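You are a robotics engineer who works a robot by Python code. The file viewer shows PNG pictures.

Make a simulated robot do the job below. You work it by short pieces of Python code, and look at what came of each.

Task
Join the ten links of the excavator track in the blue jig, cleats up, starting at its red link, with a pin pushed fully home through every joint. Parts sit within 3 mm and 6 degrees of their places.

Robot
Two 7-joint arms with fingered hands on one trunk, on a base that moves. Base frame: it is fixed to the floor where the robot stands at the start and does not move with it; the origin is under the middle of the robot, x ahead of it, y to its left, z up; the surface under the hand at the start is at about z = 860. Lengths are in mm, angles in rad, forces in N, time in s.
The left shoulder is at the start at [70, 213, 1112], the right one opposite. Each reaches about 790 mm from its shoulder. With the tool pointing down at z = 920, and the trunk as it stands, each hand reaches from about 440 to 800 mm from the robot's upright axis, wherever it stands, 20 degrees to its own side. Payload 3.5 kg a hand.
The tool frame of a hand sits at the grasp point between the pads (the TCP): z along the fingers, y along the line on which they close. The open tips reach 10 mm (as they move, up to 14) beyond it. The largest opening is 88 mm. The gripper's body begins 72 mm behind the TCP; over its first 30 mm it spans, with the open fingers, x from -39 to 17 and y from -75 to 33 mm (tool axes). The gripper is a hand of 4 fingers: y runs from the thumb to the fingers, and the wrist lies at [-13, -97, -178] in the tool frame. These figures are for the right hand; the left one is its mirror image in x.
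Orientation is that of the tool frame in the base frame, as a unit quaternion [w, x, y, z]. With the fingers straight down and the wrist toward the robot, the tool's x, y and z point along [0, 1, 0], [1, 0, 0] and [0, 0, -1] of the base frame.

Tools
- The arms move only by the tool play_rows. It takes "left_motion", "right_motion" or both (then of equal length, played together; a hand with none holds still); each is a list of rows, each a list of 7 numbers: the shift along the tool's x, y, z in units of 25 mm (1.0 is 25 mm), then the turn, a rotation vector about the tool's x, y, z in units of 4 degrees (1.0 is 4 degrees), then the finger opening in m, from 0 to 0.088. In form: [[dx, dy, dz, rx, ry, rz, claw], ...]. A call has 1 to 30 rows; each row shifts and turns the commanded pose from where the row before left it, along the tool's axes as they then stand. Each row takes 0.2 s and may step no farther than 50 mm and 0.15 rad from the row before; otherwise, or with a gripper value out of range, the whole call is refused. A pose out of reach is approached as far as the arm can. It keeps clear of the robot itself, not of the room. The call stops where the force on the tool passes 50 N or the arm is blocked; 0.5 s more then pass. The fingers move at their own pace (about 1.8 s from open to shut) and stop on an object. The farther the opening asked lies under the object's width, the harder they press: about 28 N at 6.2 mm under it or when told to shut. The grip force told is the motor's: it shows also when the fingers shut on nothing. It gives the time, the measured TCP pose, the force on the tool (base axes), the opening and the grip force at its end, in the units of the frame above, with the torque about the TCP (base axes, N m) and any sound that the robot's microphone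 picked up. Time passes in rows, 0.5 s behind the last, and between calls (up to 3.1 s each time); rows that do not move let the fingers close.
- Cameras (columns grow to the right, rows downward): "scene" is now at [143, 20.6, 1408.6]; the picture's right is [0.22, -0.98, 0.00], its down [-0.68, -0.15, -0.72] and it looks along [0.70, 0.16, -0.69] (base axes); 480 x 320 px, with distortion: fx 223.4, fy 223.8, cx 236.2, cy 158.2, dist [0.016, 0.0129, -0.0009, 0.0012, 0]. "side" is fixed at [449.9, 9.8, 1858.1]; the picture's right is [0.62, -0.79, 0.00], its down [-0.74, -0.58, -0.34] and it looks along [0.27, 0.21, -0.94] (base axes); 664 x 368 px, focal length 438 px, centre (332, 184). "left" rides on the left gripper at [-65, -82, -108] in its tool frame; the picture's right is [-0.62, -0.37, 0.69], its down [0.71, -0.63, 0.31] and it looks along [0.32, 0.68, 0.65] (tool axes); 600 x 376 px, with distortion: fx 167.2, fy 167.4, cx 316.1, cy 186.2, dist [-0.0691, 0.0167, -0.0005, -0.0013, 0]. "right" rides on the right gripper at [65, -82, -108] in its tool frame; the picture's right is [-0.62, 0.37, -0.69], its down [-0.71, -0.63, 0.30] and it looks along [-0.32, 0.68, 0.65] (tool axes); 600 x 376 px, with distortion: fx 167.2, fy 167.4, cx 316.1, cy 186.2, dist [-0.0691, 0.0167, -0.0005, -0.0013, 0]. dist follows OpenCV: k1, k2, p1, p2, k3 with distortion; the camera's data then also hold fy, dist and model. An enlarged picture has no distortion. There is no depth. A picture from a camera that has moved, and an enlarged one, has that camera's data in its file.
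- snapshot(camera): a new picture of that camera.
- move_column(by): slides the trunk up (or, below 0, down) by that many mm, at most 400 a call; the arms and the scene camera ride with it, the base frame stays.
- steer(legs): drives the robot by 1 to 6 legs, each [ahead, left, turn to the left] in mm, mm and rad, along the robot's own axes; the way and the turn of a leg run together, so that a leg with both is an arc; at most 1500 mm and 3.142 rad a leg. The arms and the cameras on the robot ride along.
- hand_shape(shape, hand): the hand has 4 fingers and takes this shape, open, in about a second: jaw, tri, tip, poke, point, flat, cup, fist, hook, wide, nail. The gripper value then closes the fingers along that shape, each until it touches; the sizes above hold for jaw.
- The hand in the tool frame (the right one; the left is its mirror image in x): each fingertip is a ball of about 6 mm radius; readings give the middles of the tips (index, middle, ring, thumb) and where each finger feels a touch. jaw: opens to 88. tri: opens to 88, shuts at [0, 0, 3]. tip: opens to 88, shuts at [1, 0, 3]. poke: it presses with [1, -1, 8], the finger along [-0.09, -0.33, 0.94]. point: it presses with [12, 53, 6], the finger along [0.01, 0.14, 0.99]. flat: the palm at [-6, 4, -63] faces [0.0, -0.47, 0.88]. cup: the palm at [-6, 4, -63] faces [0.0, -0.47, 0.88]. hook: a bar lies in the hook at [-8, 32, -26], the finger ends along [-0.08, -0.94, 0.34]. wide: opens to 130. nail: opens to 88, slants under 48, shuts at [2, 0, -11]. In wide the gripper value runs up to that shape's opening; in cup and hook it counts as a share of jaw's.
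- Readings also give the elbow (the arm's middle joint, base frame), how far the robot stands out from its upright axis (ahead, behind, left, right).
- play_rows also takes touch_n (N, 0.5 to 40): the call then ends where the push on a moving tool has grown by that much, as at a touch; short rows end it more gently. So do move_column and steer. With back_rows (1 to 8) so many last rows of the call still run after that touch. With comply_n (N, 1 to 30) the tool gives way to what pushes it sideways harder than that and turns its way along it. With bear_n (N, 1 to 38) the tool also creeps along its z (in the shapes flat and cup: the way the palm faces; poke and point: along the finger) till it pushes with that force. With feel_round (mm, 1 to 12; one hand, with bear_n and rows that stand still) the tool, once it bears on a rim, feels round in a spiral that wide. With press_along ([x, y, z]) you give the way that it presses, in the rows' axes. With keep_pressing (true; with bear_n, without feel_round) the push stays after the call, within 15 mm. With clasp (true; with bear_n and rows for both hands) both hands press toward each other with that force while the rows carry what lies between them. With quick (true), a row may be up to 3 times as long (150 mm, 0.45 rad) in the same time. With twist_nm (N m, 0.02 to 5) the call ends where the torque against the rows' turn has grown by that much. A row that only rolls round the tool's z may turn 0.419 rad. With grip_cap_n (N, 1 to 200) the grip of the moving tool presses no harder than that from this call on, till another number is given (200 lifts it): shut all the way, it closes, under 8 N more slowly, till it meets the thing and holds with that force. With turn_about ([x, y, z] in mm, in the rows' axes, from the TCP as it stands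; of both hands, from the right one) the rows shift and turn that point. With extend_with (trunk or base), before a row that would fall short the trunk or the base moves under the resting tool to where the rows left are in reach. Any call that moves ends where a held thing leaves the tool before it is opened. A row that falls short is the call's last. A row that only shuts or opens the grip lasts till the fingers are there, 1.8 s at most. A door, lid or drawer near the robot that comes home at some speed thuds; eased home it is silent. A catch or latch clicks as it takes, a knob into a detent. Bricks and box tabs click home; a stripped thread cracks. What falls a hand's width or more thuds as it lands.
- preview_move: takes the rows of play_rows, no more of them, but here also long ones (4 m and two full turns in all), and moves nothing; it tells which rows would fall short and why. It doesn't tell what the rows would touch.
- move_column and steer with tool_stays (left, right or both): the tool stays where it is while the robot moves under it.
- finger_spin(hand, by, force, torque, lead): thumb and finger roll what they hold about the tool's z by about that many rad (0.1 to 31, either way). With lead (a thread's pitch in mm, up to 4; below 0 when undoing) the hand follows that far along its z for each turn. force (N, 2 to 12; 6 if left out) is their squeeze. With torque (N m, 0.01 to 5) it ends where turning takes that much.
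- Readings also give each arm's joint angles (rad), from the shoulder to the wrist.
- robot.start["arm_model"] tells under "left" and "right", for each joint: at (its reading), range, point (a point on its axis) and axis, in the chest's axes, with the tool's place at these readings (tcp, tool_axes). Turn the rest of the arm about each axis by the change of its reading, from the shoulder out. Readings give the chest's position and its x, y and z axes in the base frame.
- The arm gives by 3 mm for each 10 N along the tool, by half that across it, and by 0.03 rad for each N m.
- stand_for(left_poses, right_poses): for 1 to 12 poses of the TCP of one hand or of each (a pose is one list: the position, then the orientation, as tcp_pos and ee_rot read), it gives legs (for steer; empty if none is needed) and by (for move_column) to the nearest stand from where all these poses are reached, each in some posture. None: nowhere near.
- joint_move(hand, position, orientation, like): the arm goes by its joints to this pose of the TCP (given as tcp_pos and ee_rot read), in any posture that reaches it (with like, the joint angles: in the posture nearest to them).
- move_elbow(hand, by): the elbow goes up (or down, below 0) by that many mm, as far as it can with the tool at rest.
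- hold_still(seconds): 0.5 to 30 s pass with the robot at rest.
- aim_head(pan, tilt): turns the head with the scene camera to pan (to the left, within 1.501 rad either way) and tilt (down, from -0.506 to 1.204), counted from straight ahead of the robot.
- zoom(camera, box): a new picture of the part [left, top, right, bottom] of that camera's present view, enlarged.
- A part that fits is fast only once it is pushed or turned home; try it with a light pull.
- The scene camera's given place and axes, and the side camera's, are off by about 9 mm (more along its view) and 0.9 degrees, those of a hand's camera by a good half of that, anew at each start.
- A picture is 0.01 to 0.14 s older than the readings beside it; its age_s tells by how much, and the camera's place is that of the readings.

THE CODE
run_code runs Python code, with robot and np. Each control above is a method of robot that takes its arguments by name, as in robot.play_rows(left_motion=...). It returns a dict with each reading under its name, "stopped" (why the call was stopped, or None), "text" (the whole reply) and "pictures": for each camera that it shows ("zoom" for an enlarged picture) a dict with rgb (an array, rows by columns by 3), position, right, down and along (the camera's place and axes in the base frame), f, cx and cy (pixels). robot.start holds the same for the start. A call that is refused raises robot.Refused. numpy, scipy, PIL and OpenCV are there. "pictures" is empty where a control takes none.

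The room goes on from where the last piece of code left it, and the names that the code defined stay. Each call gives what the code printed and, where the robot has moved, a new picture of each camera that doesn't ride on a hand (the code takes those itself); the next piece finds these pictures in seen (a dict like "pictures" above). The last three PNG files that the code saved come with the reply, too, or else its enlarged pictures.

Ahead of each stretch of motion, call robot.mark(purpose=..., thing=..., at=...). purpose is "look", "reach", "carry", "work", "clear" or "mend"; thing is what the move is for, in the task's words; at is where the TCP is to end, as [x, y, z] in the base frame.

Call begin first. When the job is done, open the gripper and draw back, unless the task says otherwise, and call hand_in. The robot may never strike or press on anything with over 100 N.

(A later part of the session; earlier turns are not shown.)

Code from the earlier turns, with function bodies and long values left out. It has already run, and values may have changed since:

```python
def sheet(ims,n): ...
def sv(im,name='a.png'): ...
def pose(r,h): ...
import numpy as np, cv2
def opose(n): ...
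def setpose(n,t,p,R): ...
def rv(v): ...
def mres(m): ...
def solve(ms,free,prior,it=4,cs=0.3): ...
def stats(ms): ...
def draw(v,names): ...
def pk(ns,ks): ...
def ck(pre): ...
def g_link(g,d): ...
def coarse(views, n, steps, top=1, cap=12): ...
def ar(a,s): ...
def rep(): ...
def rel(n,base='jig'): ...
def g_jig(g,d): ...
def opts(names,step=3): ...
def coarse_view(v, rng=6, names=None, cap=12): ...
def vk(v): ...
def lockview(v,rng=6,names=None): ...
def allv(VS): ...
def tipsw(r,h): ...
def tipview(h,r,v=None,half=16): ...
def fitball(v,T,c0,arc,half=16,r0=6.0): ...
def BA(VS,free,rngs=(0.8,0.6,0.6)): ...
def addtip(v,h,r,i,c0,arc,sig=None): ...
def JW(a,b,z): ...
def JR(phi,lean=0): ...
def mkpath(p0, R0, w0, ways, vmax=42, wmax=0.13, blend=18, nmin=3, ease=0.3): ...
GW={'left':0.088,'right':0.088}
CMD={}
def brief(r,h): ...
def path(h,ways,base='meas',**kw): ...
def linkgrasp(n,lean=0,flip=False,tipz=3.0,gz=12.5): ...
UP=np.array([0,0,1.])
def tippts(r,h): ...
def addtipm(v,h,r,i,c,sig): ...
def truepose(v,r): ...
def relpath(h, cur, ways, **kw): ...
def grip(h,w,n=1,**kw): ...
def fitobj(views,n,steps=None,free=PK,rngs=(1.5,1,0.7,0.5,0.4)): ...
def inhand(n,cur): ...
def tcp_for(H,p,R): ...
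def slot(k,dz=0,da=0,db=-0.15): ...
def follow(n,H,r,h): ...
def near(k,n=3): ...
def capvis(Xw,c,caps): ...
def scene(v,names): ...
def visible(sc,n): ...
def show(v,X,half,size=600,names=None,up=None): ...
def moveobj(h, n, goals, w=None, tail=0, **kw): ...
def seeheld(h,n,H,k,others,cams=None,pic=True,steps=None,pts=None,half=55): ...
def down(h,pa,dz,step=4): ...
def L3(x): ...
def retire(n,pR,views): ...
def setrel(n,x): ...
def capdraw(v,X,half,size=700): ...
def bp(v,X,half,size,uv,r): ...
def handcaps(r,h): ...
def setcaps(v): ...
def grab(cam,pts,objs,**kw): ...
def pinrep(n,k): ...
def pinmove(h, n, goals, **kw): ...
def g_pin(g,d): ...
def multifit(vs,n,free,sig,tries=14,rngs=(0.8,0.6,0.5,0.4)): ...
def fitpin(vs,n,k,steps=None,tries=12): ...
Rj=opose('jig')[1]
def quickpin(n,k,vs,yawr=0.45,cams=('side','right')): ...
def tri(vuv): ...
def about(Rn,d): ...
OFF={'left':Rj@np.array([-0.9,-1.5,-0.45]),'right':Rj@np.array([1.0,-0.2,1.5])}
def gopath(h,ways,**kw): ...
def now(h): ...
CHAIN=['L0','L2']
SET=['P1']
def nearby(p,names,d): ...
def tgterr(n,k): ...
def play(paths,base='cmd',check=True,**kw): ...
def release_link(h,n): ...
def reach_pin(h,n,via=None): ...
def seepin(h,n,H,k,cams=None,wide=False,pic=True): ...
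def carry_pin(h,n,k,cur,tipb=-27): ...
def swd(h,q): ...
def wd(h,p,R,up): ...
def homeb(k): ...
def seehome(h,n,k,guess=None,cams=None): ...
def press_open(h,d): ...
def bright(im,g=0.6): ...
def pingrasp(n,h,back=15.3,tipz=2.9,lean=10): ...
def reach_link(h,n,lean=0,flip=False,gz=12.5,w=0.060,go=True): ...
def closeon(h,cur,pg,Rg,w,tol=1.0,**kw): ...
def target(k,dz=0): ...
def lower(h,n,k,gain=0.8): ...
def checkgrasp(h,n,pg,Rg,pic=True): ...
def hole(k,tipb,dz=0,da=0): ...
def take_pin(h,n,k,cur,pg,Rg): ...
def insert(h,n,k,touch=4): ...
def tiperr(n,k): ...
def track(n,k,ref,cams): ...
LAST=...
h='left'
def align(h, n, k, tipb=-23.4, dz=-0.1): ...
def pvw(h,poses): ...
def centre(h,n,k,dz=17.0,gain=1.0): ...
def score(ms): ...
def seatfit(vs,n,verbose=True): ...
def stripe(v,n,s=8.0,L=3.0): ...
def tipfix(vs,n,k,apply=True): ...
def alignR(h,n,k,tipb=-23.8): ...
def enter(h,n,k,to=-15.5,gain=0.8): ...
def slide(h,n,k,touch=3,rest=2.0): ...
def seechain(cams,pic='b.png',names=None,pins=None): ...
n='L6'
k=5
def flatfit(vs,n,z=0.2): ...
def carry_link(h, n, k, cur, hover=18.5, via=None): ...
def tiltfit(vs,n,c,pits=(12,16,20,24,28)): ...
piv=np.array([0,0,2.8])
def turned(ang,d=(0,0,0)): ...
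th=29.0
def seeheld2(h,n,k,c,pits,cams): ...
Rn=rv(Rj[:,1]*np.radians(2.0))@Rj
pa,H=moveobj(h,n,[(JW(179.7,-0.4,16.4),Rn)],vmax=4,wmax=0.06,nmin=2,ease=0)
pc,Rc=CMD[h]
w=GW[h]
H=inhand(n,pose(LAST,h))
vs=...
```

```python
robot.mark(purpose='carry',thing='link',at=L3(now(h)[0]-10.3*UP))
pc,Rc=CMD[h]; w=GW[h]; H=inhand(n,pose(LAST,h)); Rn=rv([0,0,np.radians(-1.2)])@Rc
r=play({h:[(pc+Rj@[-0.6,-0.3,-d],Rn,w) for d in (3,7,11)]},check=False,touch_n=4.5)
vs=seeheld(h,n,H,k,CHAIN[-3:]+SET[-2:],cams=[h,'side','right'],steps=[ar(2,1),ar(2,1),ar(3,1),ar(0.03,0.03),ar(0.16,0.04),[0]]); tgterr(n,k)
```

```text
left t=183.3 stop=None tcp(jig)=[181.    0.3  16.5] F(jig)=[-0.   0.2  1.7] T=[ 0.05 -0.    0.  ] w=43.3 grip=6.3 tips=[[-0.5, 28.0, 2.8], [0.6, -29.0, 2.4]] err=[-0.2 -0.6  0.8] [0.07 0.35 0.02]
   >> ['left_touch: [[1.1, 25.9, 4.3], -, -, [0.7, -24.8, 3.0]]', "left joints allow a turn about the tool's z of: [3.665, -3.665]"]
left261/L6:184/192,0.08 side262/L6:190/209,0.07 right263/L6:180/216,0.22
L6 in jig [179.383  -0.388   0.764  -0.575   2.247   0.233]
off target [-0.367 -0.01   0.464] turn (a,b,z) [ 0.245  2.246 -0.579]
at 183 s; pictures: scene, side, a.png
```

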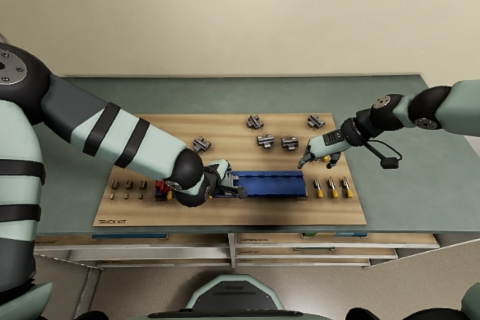

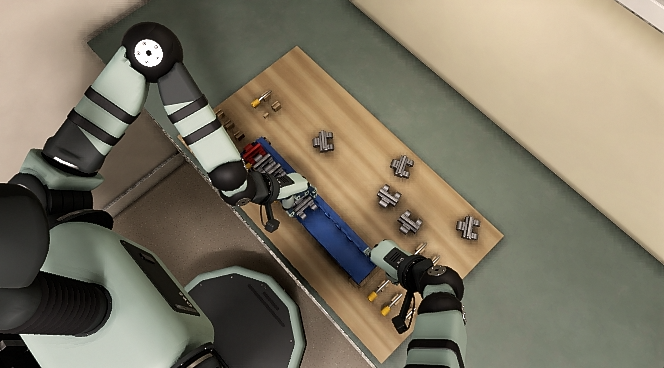

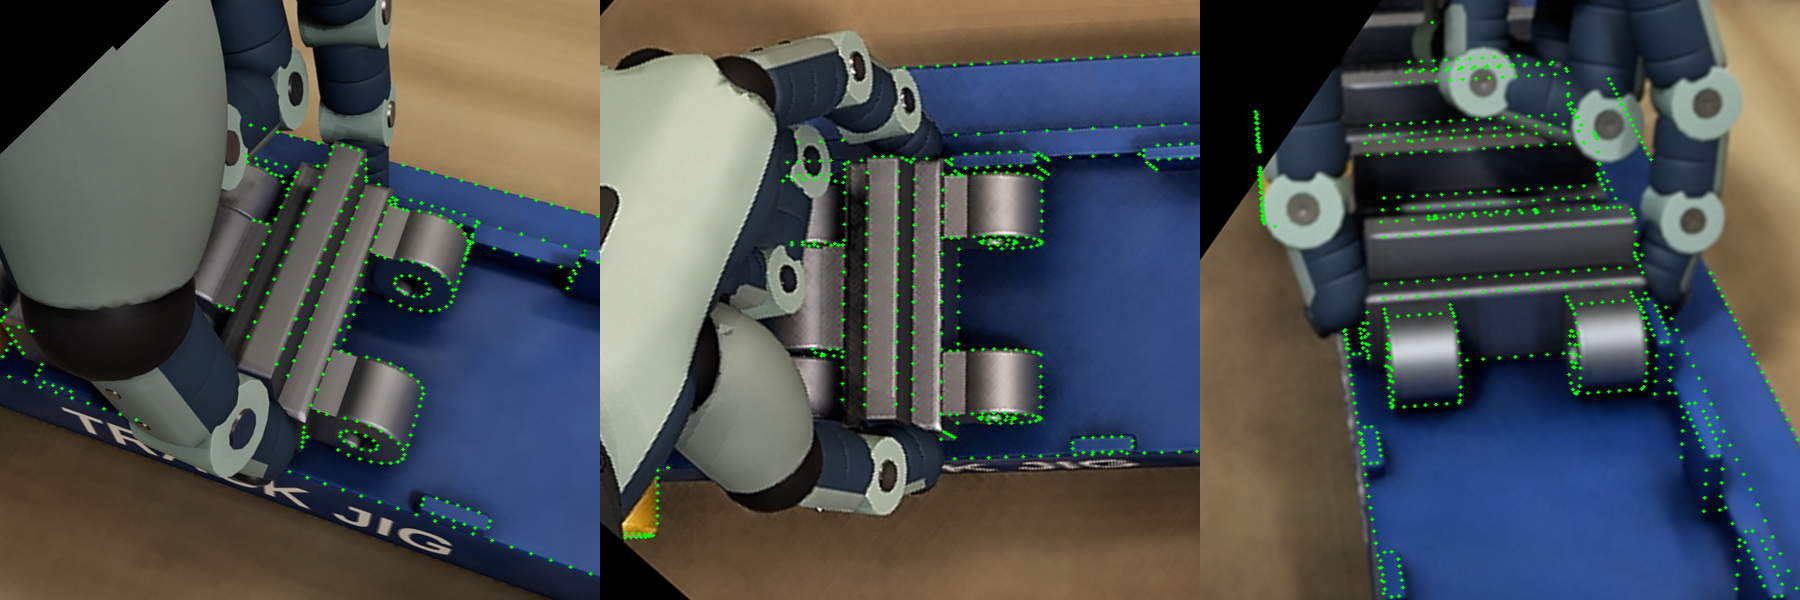

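```python
r=release_link(h,n)
n='P5'
pg,Rg=reach_pin(h,n)
v,cur,d=checkgrasp(h,n,pg,Rg)
vs=seechain(['side','scene','right'])
```

```text
left t=184.8 stop=None tcp(jig)=[181.8   0.6  15.5] F(jig)=[1.2 0.1 0.1] T=[-0.01  0.02 -0.04] w=59.5 grip=0.0 tips=[[0.1, 34.1, 3.0], [0.2, -35.4, 3.4]] err=[ 0.7 -0.3 -0.2] [0.07 0.35 0.02]
   >> ["left joints allow a turn about the tool's z of: [3.665, -3.665]"]
18
left t=189.3 stop=None tcp(jig)=[-106.4   88.7   -2. ] F(jig)=[-1.   0.1  0.4] T=[ 0.    0.   -0.03] w=22.3 grip=0.1 tips=[[0.0, 18.2, 4.0], [-0.6, -19.5, 3.6]] err=[ 2.2 -0.7  1.5] [ 0.02 -0.09 -0.1 ]
   >> ["left joints allow a turn about the tool's z of: [2.094, -5.934]"]
left264/P5:28/39,0.08 left264/jig:179/282,0.20 left264/L0:153/164,0.10 left264/L2:54/70,0.37 left264/L1:45/68,0.33 left264/L3:45/47,0.21
tcp-goal (part axes) [ 2.026 -1.352  0.784] by reading [ 2.962 -0.825  0.143] turn [ 0.276 -0.034  0.135] view [ 0.505 -0.685 -1.115 -5.433 -2.748  1.061]
L5 best 345.2 [-1.31  -0.327  0.216 -0.578  0.966 -0.144]
L6 best 447.4 [-0.402 -0.638  0.142 -0.209  0.31  -0.041]
P3 [ -0.47  -21.611   7.848] gap 0.42 side265/P3:62/66,0.20 scene266/P3:64/64,0.08 right267/P3:41/49,0.14
P4 [ -0.595 -21.988   7.762] gap 0.26 side265/P4:59/63,0.13 scene266/P4:63/64,0.08 right267/P4:44/49,0.16
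at 189 s; pictures: scene, side, a.png, b.png
```

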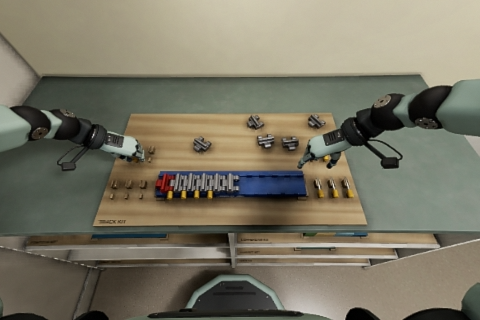

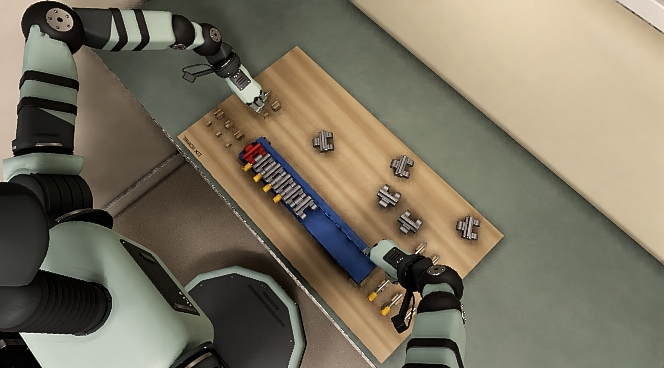

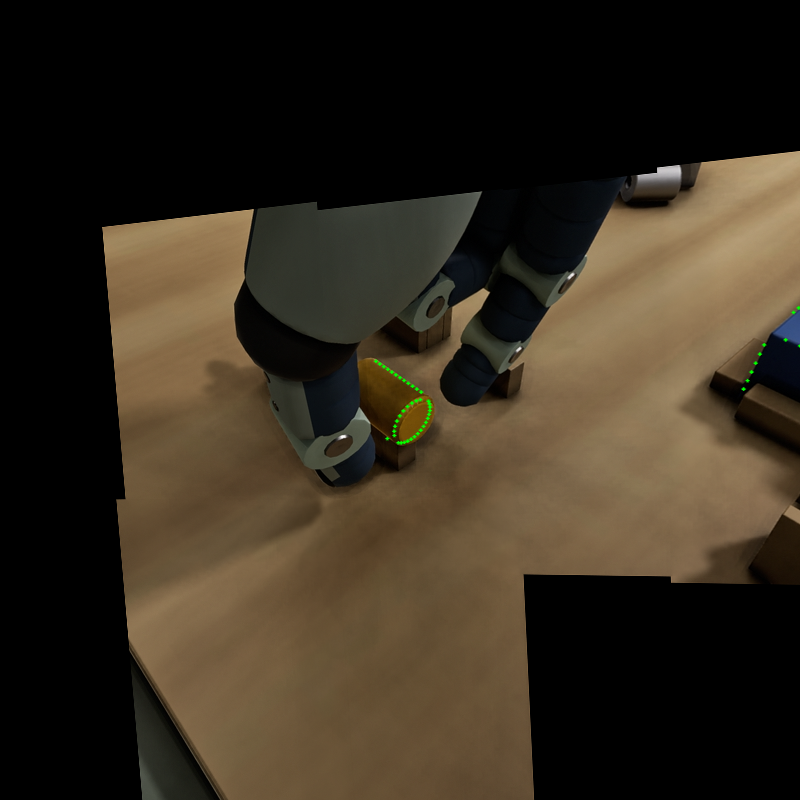

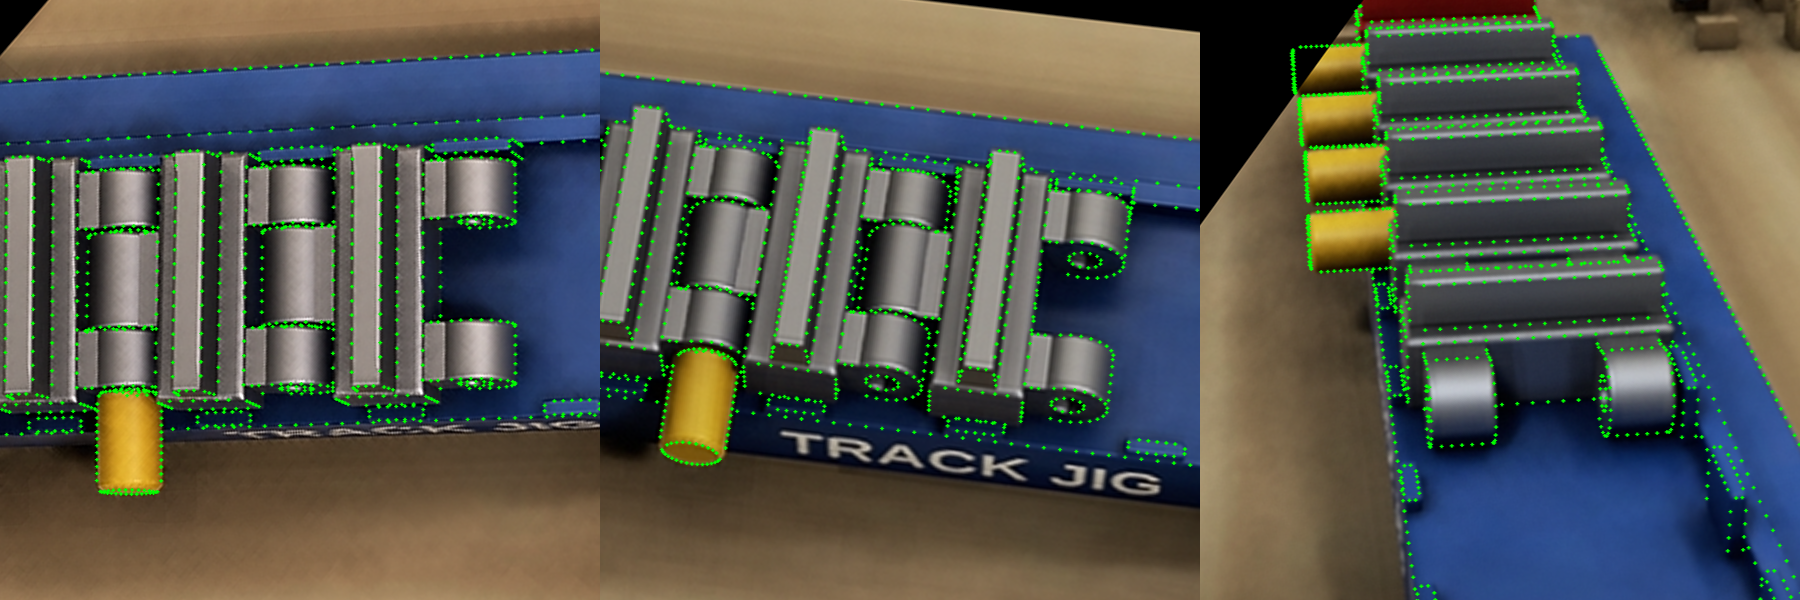

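```python
print(rel(n)); old=opose(n)
sv(sheet([show(v,pg,30,600),show(v,pg,30,600,names=[])],2),'b.png')
coarse([v],n,[ar(2,0.5),ar(2,0.5),[0],[0],[0],[0]],cap=4); ms=fitobj([v],n,free=['x','y']); print(stats(ms),rel(n))
sv(sheet([show(v,pg,30,600)],1),'a.png')
```

```text
[-110.139  105.272   -4.951    0.611    0.       0.   ]
left264/P5:40/40,0.06 [-110.072  103.976   -4.951    0.611    0.       0.   ]
at 189 s; pictures: b.png, a.png
```

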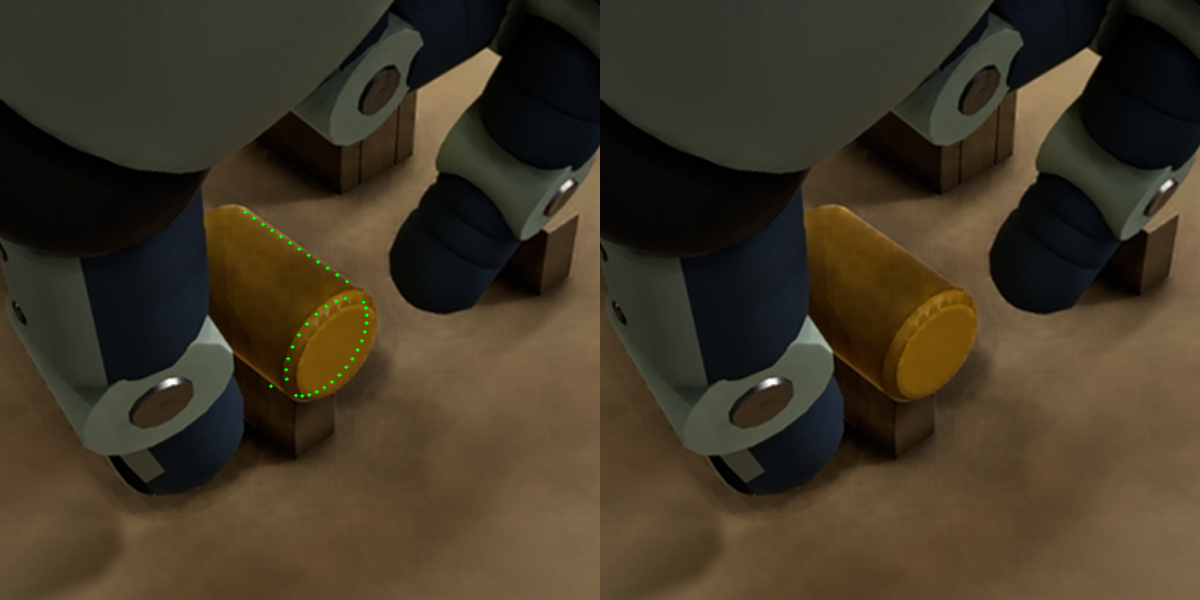

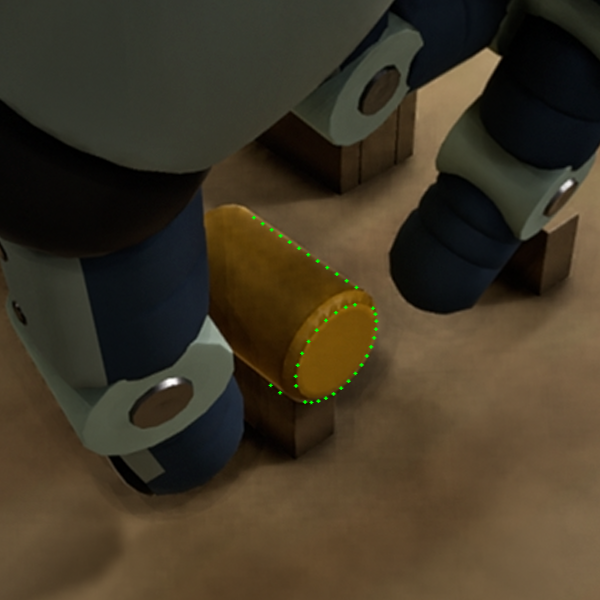

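```python
def closeon(h,cur,pg,Rg,w,tol=1.0,gain=0.7,**kw):
    pc,Rc=CMD[h]; e=pg-cur[0]; pa=[]; OFF[h]=OFF[h]+0.5*(cur[0]-pc-OFF[h])
    if np.abs(e).max()>tol: pc=pc+e*gain; pa=[(pc,Rc,GW[h])]; got=pg
    else: got=cur[0]
    pa+=[(pc,Rc,w)]
    r=play({h:pa},check=False,**kw); return r,(got,cur[1])
def carry_pin(h,n,k,cur,tipb=-27):
    p,R=opose(n); c=p-15*R[:,1]; R=rv(Rj[:,0]*np.radians(-2.4))@R; p=c+15*R[:,1]; HP=(cur[1].T@(p+0.5*UP-cur[0]),cur[1].T@R)
    g0=tcp_for(HP,*hole(k,tipb)); p0,R0=now(h); w=GW[h]
    robot.mark(purpose='carry',thing='pin',at=L3(g0[0]))
    x0=Rj.T@(p0-g0[0]); sg=np.sign(x0[0]); hi=20 if h=='left' else 8
    if x0[1]>100: ways=[(p0+38*UP,R0,w),(g0[0]+Rj@[x0[0],-7,hi+4],g0[1],w)] if h=='left' else [(p0+36*UP,R0,w),(g0[0]+Rj@[x0[0]*0.85,-7,20],g0[1],w)]
    else: ways=[(p0+26*UP,R0,w),(g0[0]+Rj@[x0[0]-sg*15,-7,max(hi,14)],g0[1],w)]
    ways+=[(g0[0]+Rj@[sg*4,-7,hi],g0[1],w),(g0[0]+Rj@[0,-5,2],g0[1],w),(g0[0],g0[1],w)]
    pa=gopath(h,ways,vmax=34,blend=10,ease=0.28); print(len(pa),'tip path:',' '.join(str(np.round(Rj.T@(p_+OFF[h]+R_@(HP[0]+42.6*HP[1][:,1])-opose('jig')[0])).astype(int)) for p_,R_,w_ in pa)); return pa,HP
pg,Rg=pingrasp(n,h); print(Rj.T@(cur[0]-pg))
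vs=take_pin(h,n,k,cur,pg,Rg)
e=tipfix(vs,n,k)
```

```text
[ 1.974 -0.034  0.784]
left t=190.8 stop=None tcp(jig)=[-109.    89.2   -4.3] F(jig)=[-0.9  1.  -0.2] T=[0.03 0.02 0.03] w=7.6 grip=4.9 tips=[[-1.3, 9.5, 4.3], [-0.2, -10.2, 2.4]] err=[ 1.  -0.2 -0.2] [ 0.01  0.02 -0.09]
   >> ['left_touch: [[-0.8, 5.4, 3.5], -, -, [0.2, -7.2, 2.3]]', "left joints allow a turn about the tool's z of: [2.094, -5.934]"]
21 tip path: [-111  147   -4] [-111  147    4] [-111  147   19] [-111  139   31] [-111  113   31] [-111   82   31] [-111   48   32] [-110   14   32] [-110  -19   32] [-91 -34  32] [-57 -34  31] [-24 -34  31] [ 10 -34  30] [ 44 -34  30] [ 78 -34  29] [109 -34  29] [135 -34  29] [154 -34  27] [160 -32  16] [161 -29  10] [161 -27   8]
left t=196.2 stop=None tcp(jig)=[160.3 -84.6   8. ] F(jig)=[-0.7 -0.5 -0.8] T=[ 0.01 -0.01 -0.04] w=5.1 grip=4.6 tips=[[-1.5, 7.8, 4.9], [-0.2, -10.2, 2.4]] err=[-1.   0.3 -0.7] [0.1  0.32 0.04]
   >> ['left_touch: [[0.2, 5.2, 3.0], -, -, [-0.4, -6.0, 1.9]]', "left joints allow a turn about the tool's z of: [1.92, -0.524]"]
[np.float64(105.3), np.float64(105.5), np.float64(84.8)] left268/P5:32/32,0.14 side269/P5:38/43,0.15 right270/P5:80/89,0.16
P5 tip da=-1.20 b=-26.18 z=6.90 | rear da=-2.38 b=-89.26 z=8.02 | face b=-68.77 yaw=-1.1 up=-1.0
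hole da [-1.038  0.     8.2  ]
stripe side -0.38 (w 2.1, 253) other -1.43 (w 1.9, 207)
tip off hole [ -0.142 -26.181  -1.287]
at 196 s; pictures: scene, side, a.png, b.png
```

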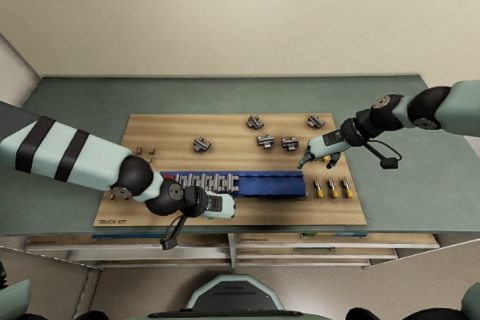

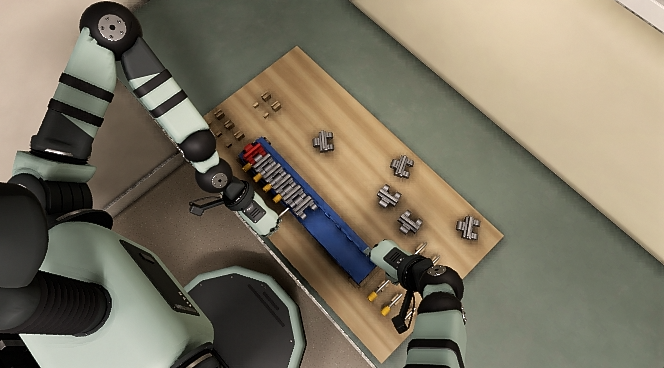

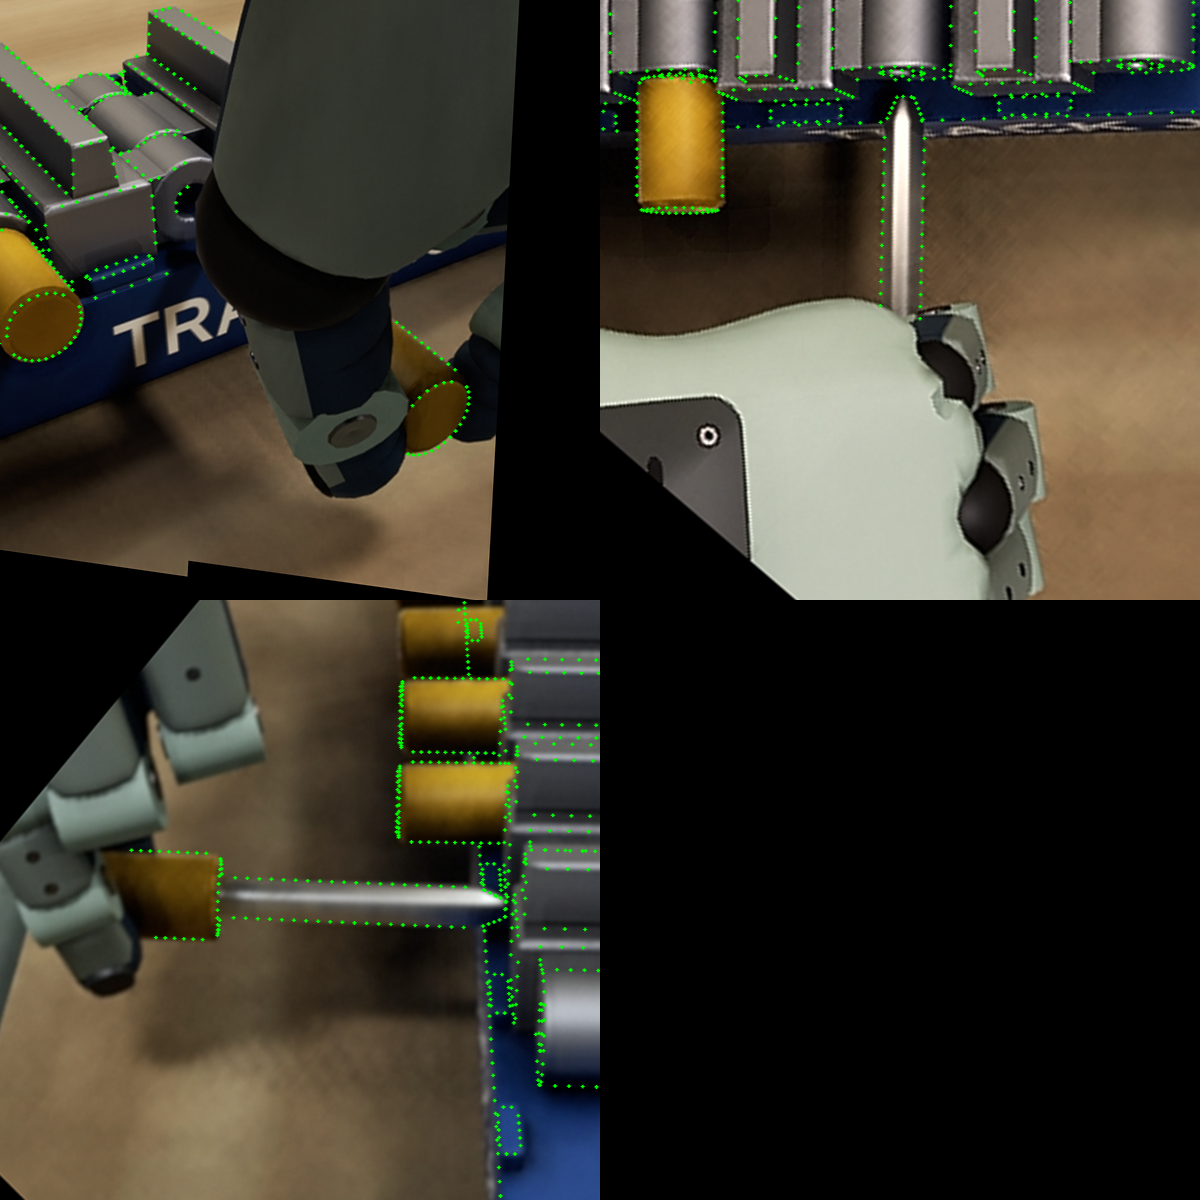

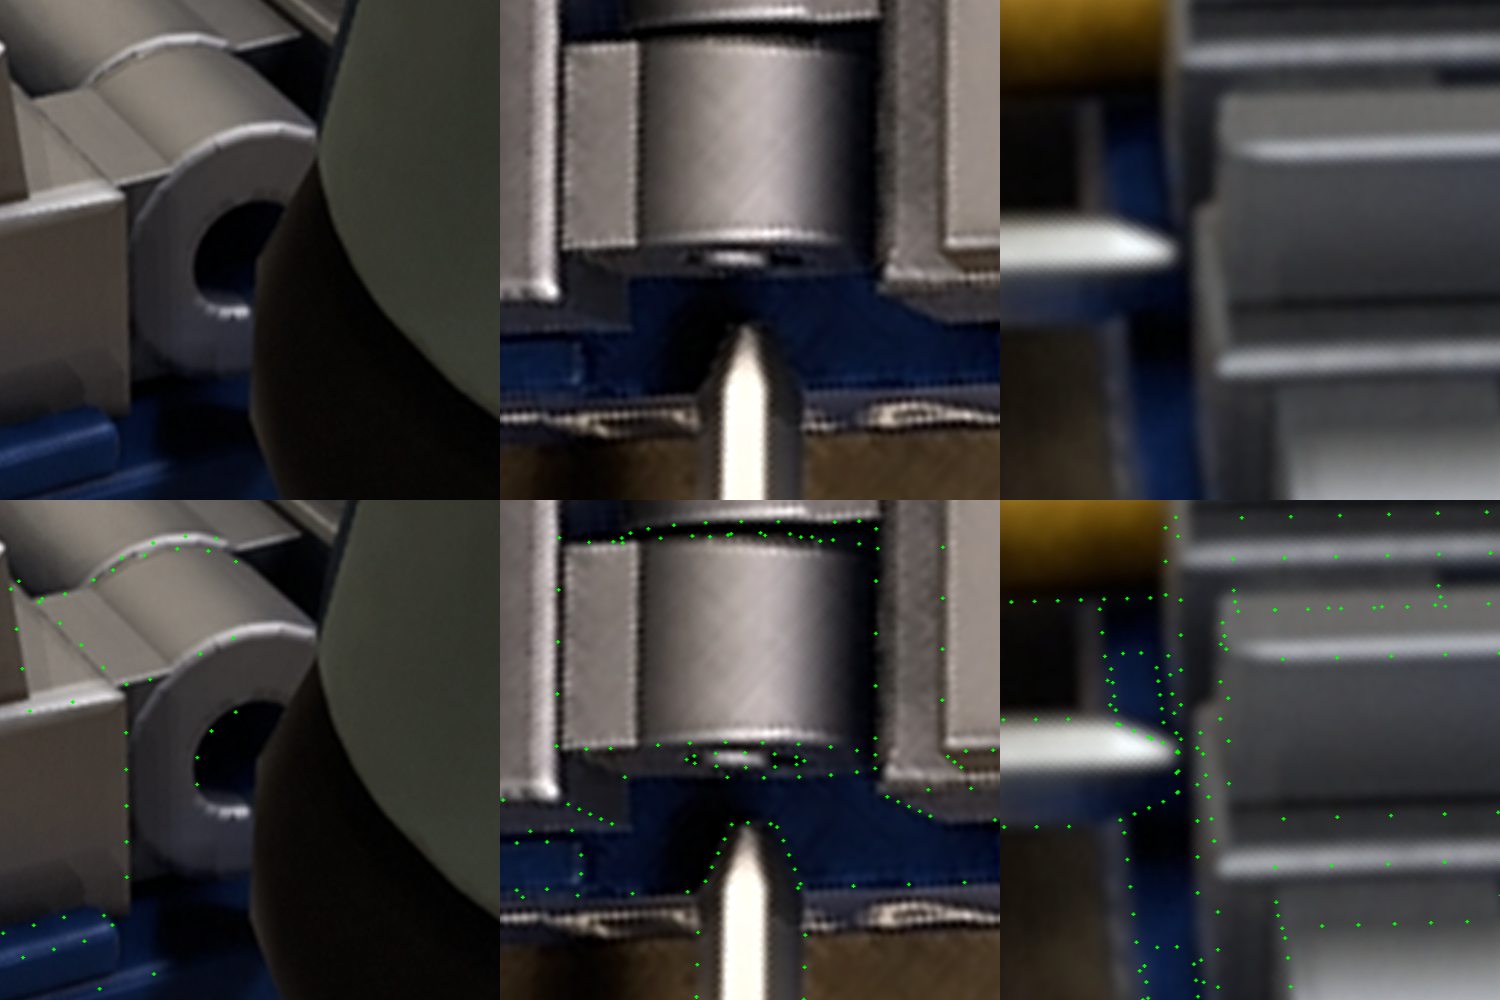

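```python
def align(h,n,k,tipb=-23.6,dz=-0.15,gain=0.8):
    e=tiperr(n,k); pc,Rc=CMD[h]; w=GW[h]; HP=inhand(n,pose(LAST,h)); c=Rj@np.array([-e[0]*gain,tipb-e[1],(dz-e[2])*gain])
    r=play({h:[(pc+0.6*c,Rc,w),(pc+c,Rc,w)]},check=False)
    vs=seepin(h,n,HP,k,cams=[h,'side','right' if h=='left' else 'left'],pic=False); tipfix(vs,n,k); return vs
vs=align(h,n,k)
```

```text
left t=196.9 stop=None tcp(jig)=[161.2 -84.5   8.9] F(jig)=[ 0.7 -0.1  0.2] T=[-0.   -0.03 -0.01] w=5.5 grip=5.1 tips=[[-1.8, 8.1, 3.8], [-0.2, -10.2, 2.4]] err=[-0.3 -2.1 -0.7] [0.1  0.32 0.04]
   >> ['left_touch: [[-0.3, 4.7, 2.7], -, -, [0.2, -7.1, 1.7]]', "left joints allow a turn about the tool's z of: [1.92, -0.524]"]
[np.float64(114.2), np.float64(114.0), np.float64(95.4)] left271/P5:28/28,0.09 side272/P5:39/45,0.09 right273/P5:81/86,0.12
P5 tip da=2.53 b=-24.70 z=6.87 | rear da=-1.95 b=-87.62 z=8.54 | face b=-67.18 yaw=-4.1 up=-1.5
hole da [-1.038  0.     8.2  ]
stripe side -0.38 (w 2.0, 252) other -1.52 (w 2.0, 209)
tip off hole [  3.586 -24.703  -1.323]
at 197 s; pictures: scene, side, b.png
```

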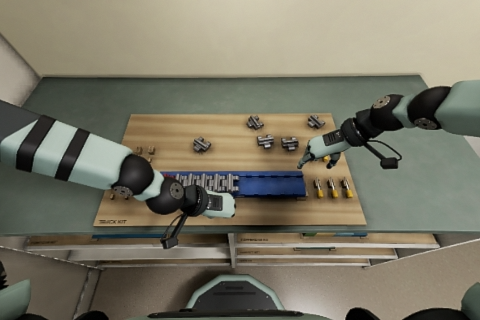

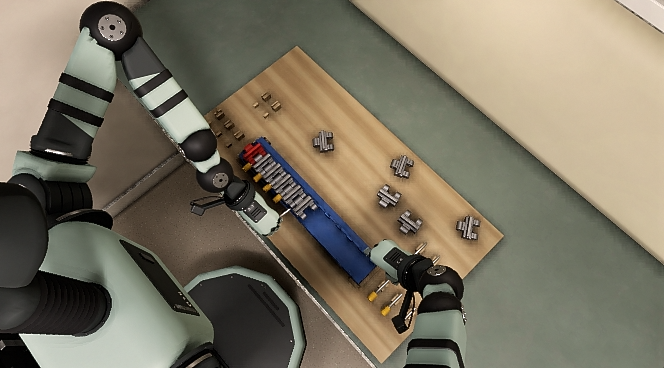

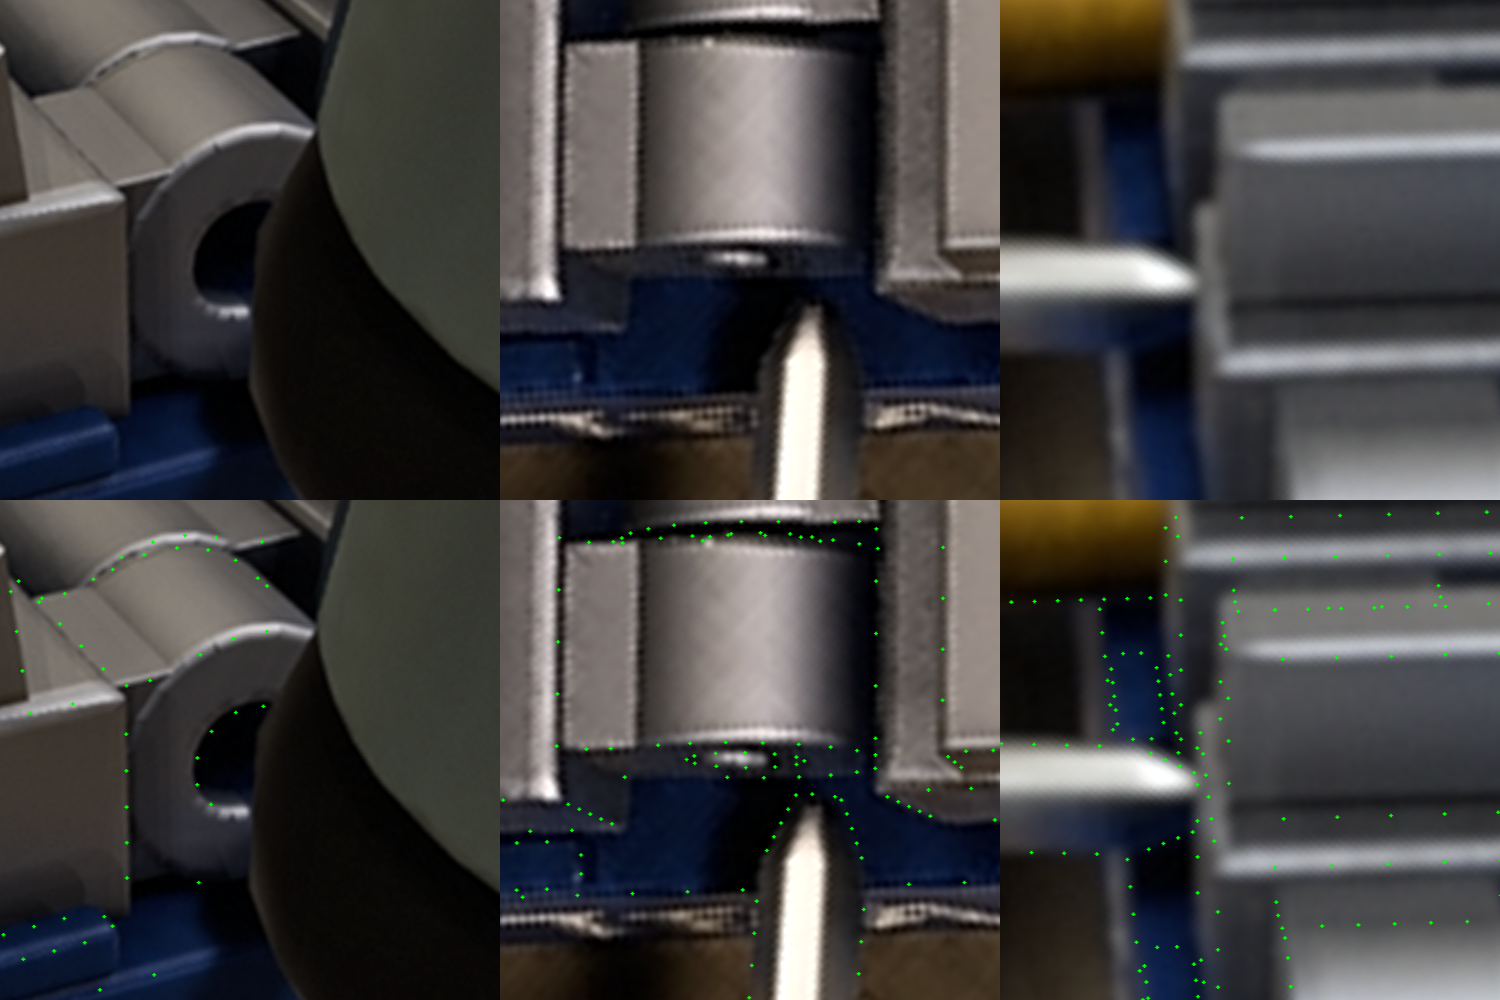

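```python
cur=truepose(vs[0],LAST); p,R=opose(n); print('pin face in hand',cur[1].T@(p-cur[0]),'15 behind',cur[1].T@(p-15*R[:,1]-cur[0]),'axis',cur[1].T@R[:,1])
def alignR(h,n,k,tipb=-23.6,gain=0.85,rg=0.7):
    p,R=opose(n); e=tiperr(n,k); tip=p+42.6*R[:,1]+Rj@np.array([-e[0]*gain,tipb-e[1],(-0.15-e[2])*gain])
    ax=np.cross(R[:,1],Rj[:,1]); Rn=rv(ax*rg)@R
    pa,HP=moveobj(h,n,[(tip-42.6*Rn[:,1],Rn)],vmax=4,wmax=0.06,nmin=2,ease=0)
    r=play({h:pa},check=False)
    vs=seepin(h,n,HP,k,cams=[h,'side','right' if h=='left' else 'left'],pic=False); tipfix(vs,n,k); return vs
vs=alignR(h,n,k)
```

```text
pin face in hand [15.917  1.671  2.63 ] 15 behind [ 1.401  0.656 -1.011] axis [0.968 0.068 0.243]
left t=197.7 stop=None tcp(jig)=[160.8 -82.7   9.5] F(jig)=[0.4 0.2 0.3] T=[-0.    0.01  0.01] w=5.0 grip=4.7 tips=[[-1.8, 8.1, 3.8], [-0.2, -10.2, 2.4]] err=[-0.6 -1.3  0. ] [-0.03  0.09 -0.08]
   >> ['left_touch: [[-0.5, 5.5, 3.0], -, -, [0.3, -6.6, 2.3]]', "left joints allow a turn about the tool's z of: [1.92, -0.524]"]
[np.float64(111.0), np.float64(111.0), np.float64(92.9)] left274/P5:30/30,0.12 side275/P5:38/45,0.11 right276/P5:72/79,0.13
P5 tip da=-0.14 b=-23.08 z=7.80 | rear da=-1.70 b=-86.15 z=8.51 | face b=-65.66 yaw=-1.4 up=-0.6
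hole da [-1.038  0.     8.2  ]
stripe side -0.38 (w 2.1, 253) other -1.50 (w 2.0, 195)
tip off hole [  0.924 -23.076  -0.387]
at 198 s; pictures: scene, side, b.png
```

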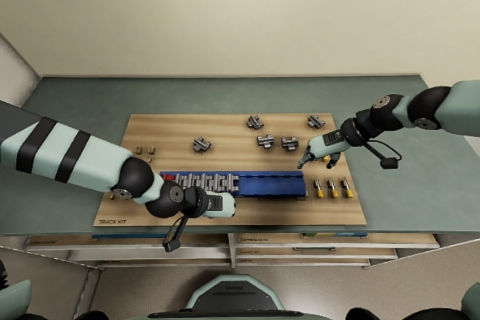

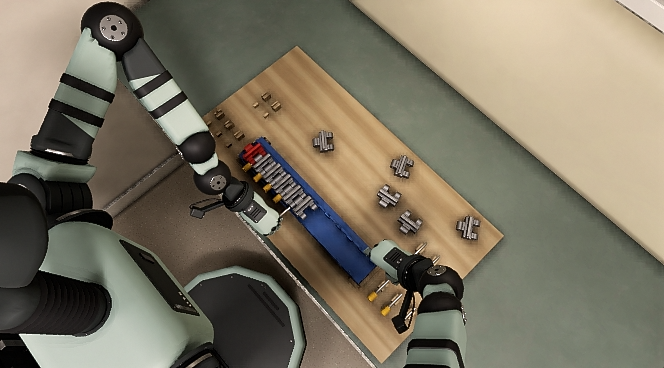

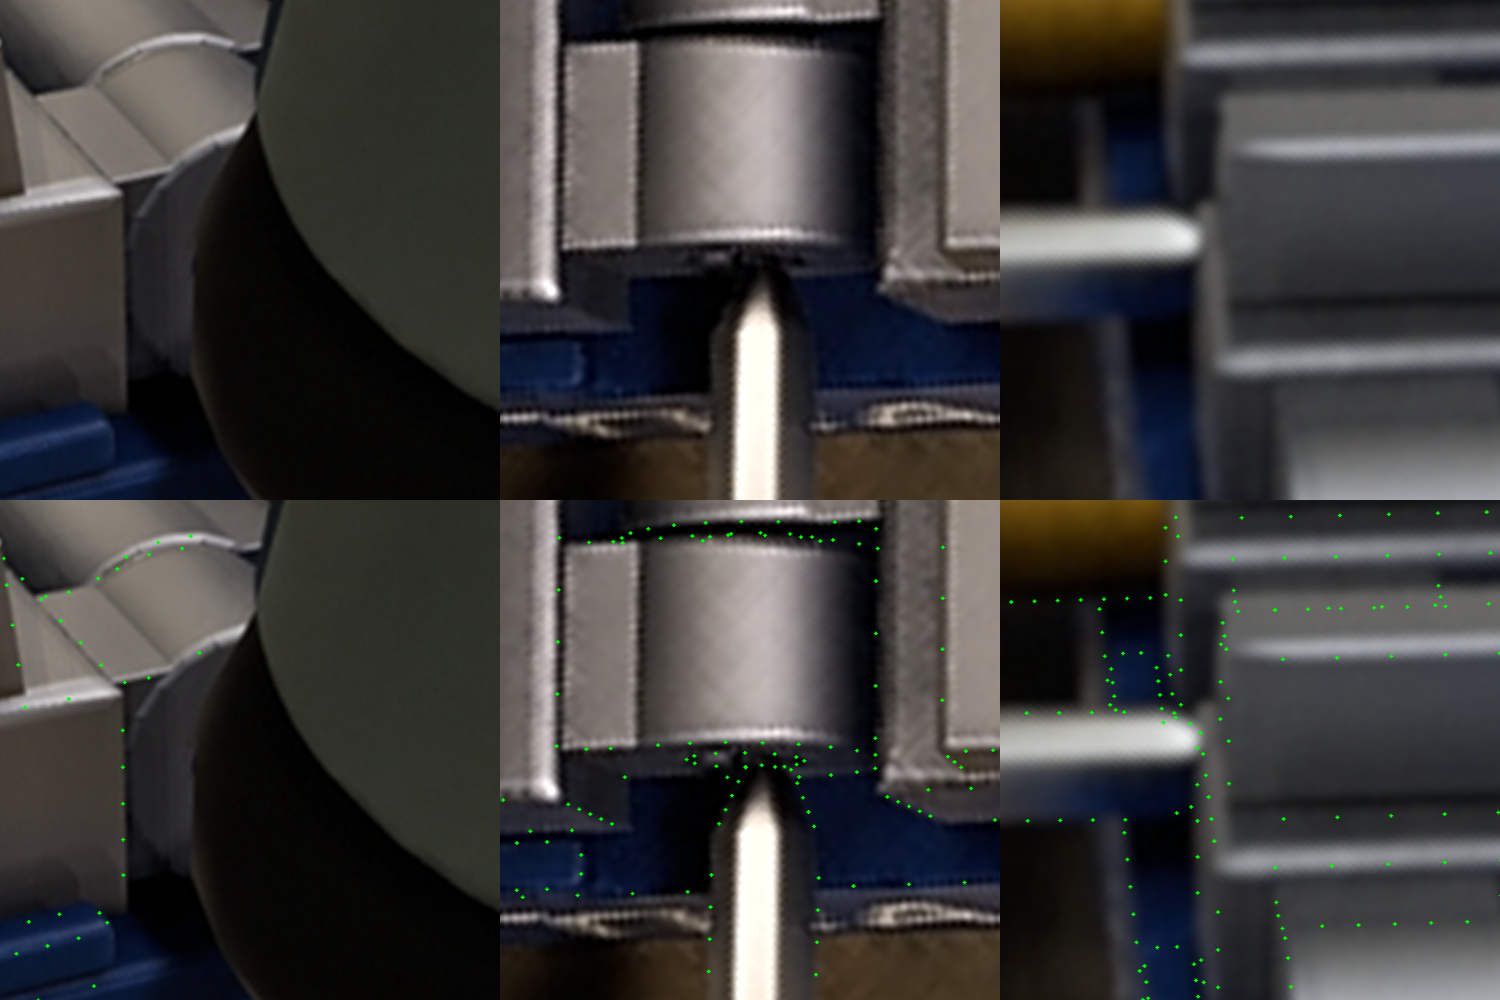

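```python
e=enter(h,n,k,to=-16,gain=1.05); print(e)
```

```text
left t=198.8 stop=None tcp(jig)=[160.1 -76.1   9. ] F(jig)=[ 0.4 -0.6 -0.4] T=[-0.01 -0.01  0.01] w=5.3 grip=4.7 tips=[[-1.8, 8.1, 3.8], [-0.2, -10.2, 2.4]] err=[-0.3 -1.8 -0.8] [-0.03  0.09 -0.08]
   >> ['left_touch: [[-1.2, 4.6, 2.5], -, -, [-1.0, -6.8, 2.4]]', "left joints allow a turn about the tool's z of: [1.92, -0.524]"]
left277/P5:25/31,0.13 side278/P5:24/32,0.28 right279/P5:68/79,0.12
P5 tip da=-2.29 b=-17.19 z=7.64 | rear da=-2.60 b=-80.27 z=9.01 | face b=-59.78 yaw=-0.3 up=-1.2
[ -1.25  -17.188  -0.564]
at 199 s; pictures: scene, side, a.png
```

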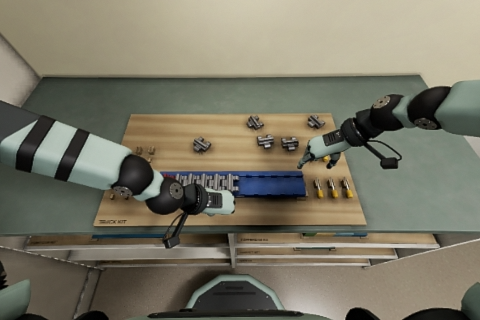

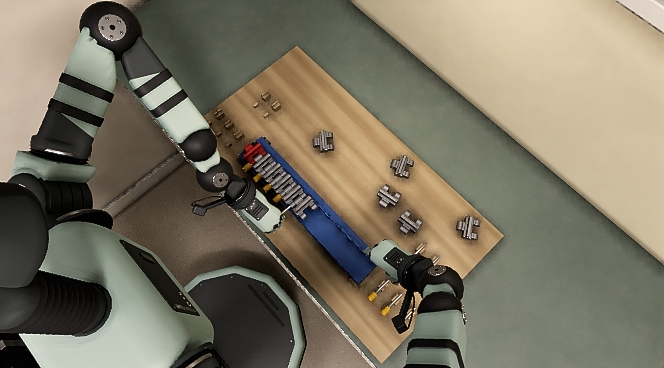

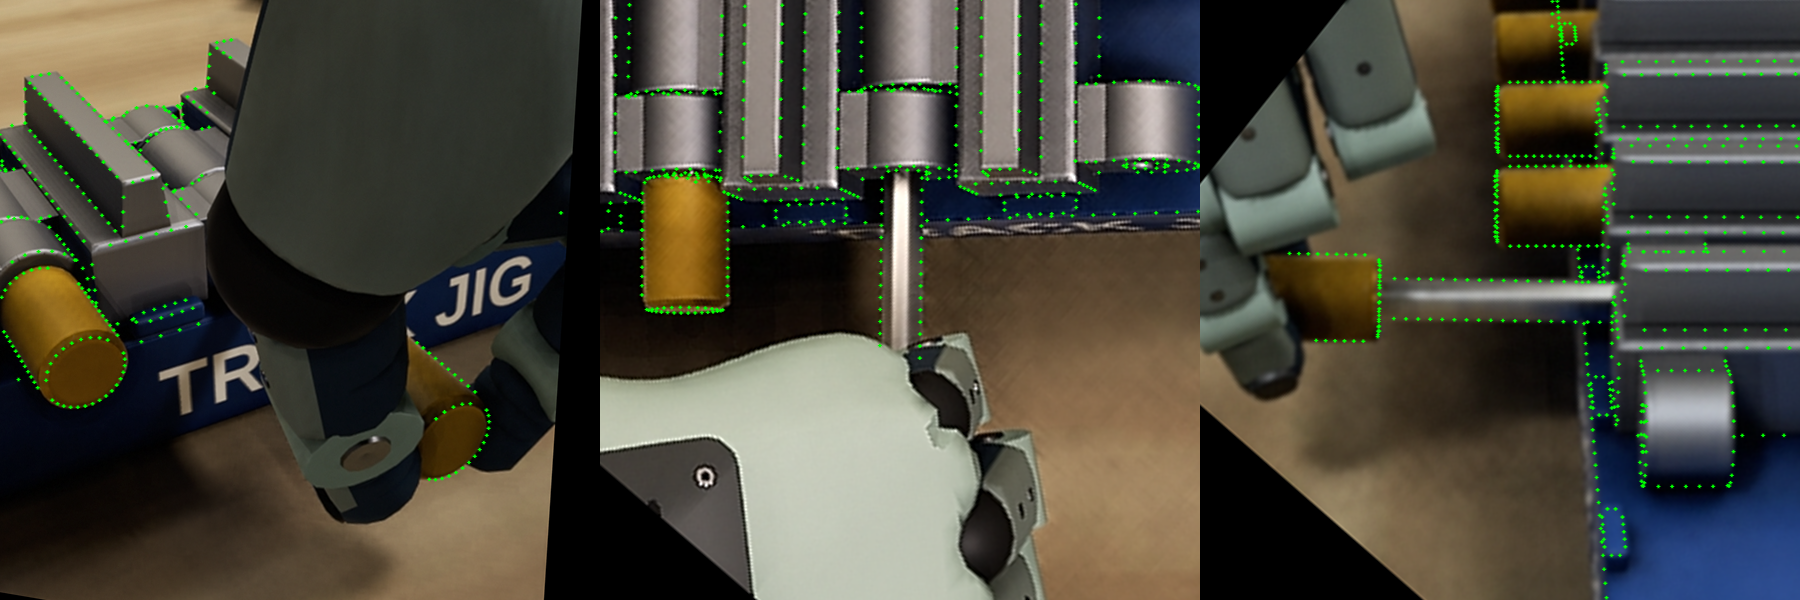

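```python
p,R=opose(n); setpose(n,'pin',p+0.5*Rj[:,0],R)
r=slide(h,n,k)
vs=seehome(h,n,k,homeb(k)-2)
```

```text
head off [-1.033  0.687]
left t=200.7 stop=None tcp(jig)=[161.8 -40.2   9.7] F(jig)=[ 0.6 -0.1 -0.1] T=[0.02 0.01 0.  ] w=5.3 grip=4.3 tips=[[-1.8, 8.1, 3.8], [-1.4, -11.5, 2.0]] err=[ 0.5 -1.2  0.5] [-0.03  0.09 -0.08]
   >> ['left_touch: [[-0.7, 5.7, 3.4], -, -, [-1.1, -7.5, 1.6]]', "left joints allow a turn about the tool's z of: [1.92, -0.698]"]
travel 36.0 of 35.3
left280/P5:32/32,0.06 right282/P5:15/17,0.11
P5 face [ -1.433 -24.127   8.296] home -22.51
at 201 s; pictures: scene, side, a.png
```

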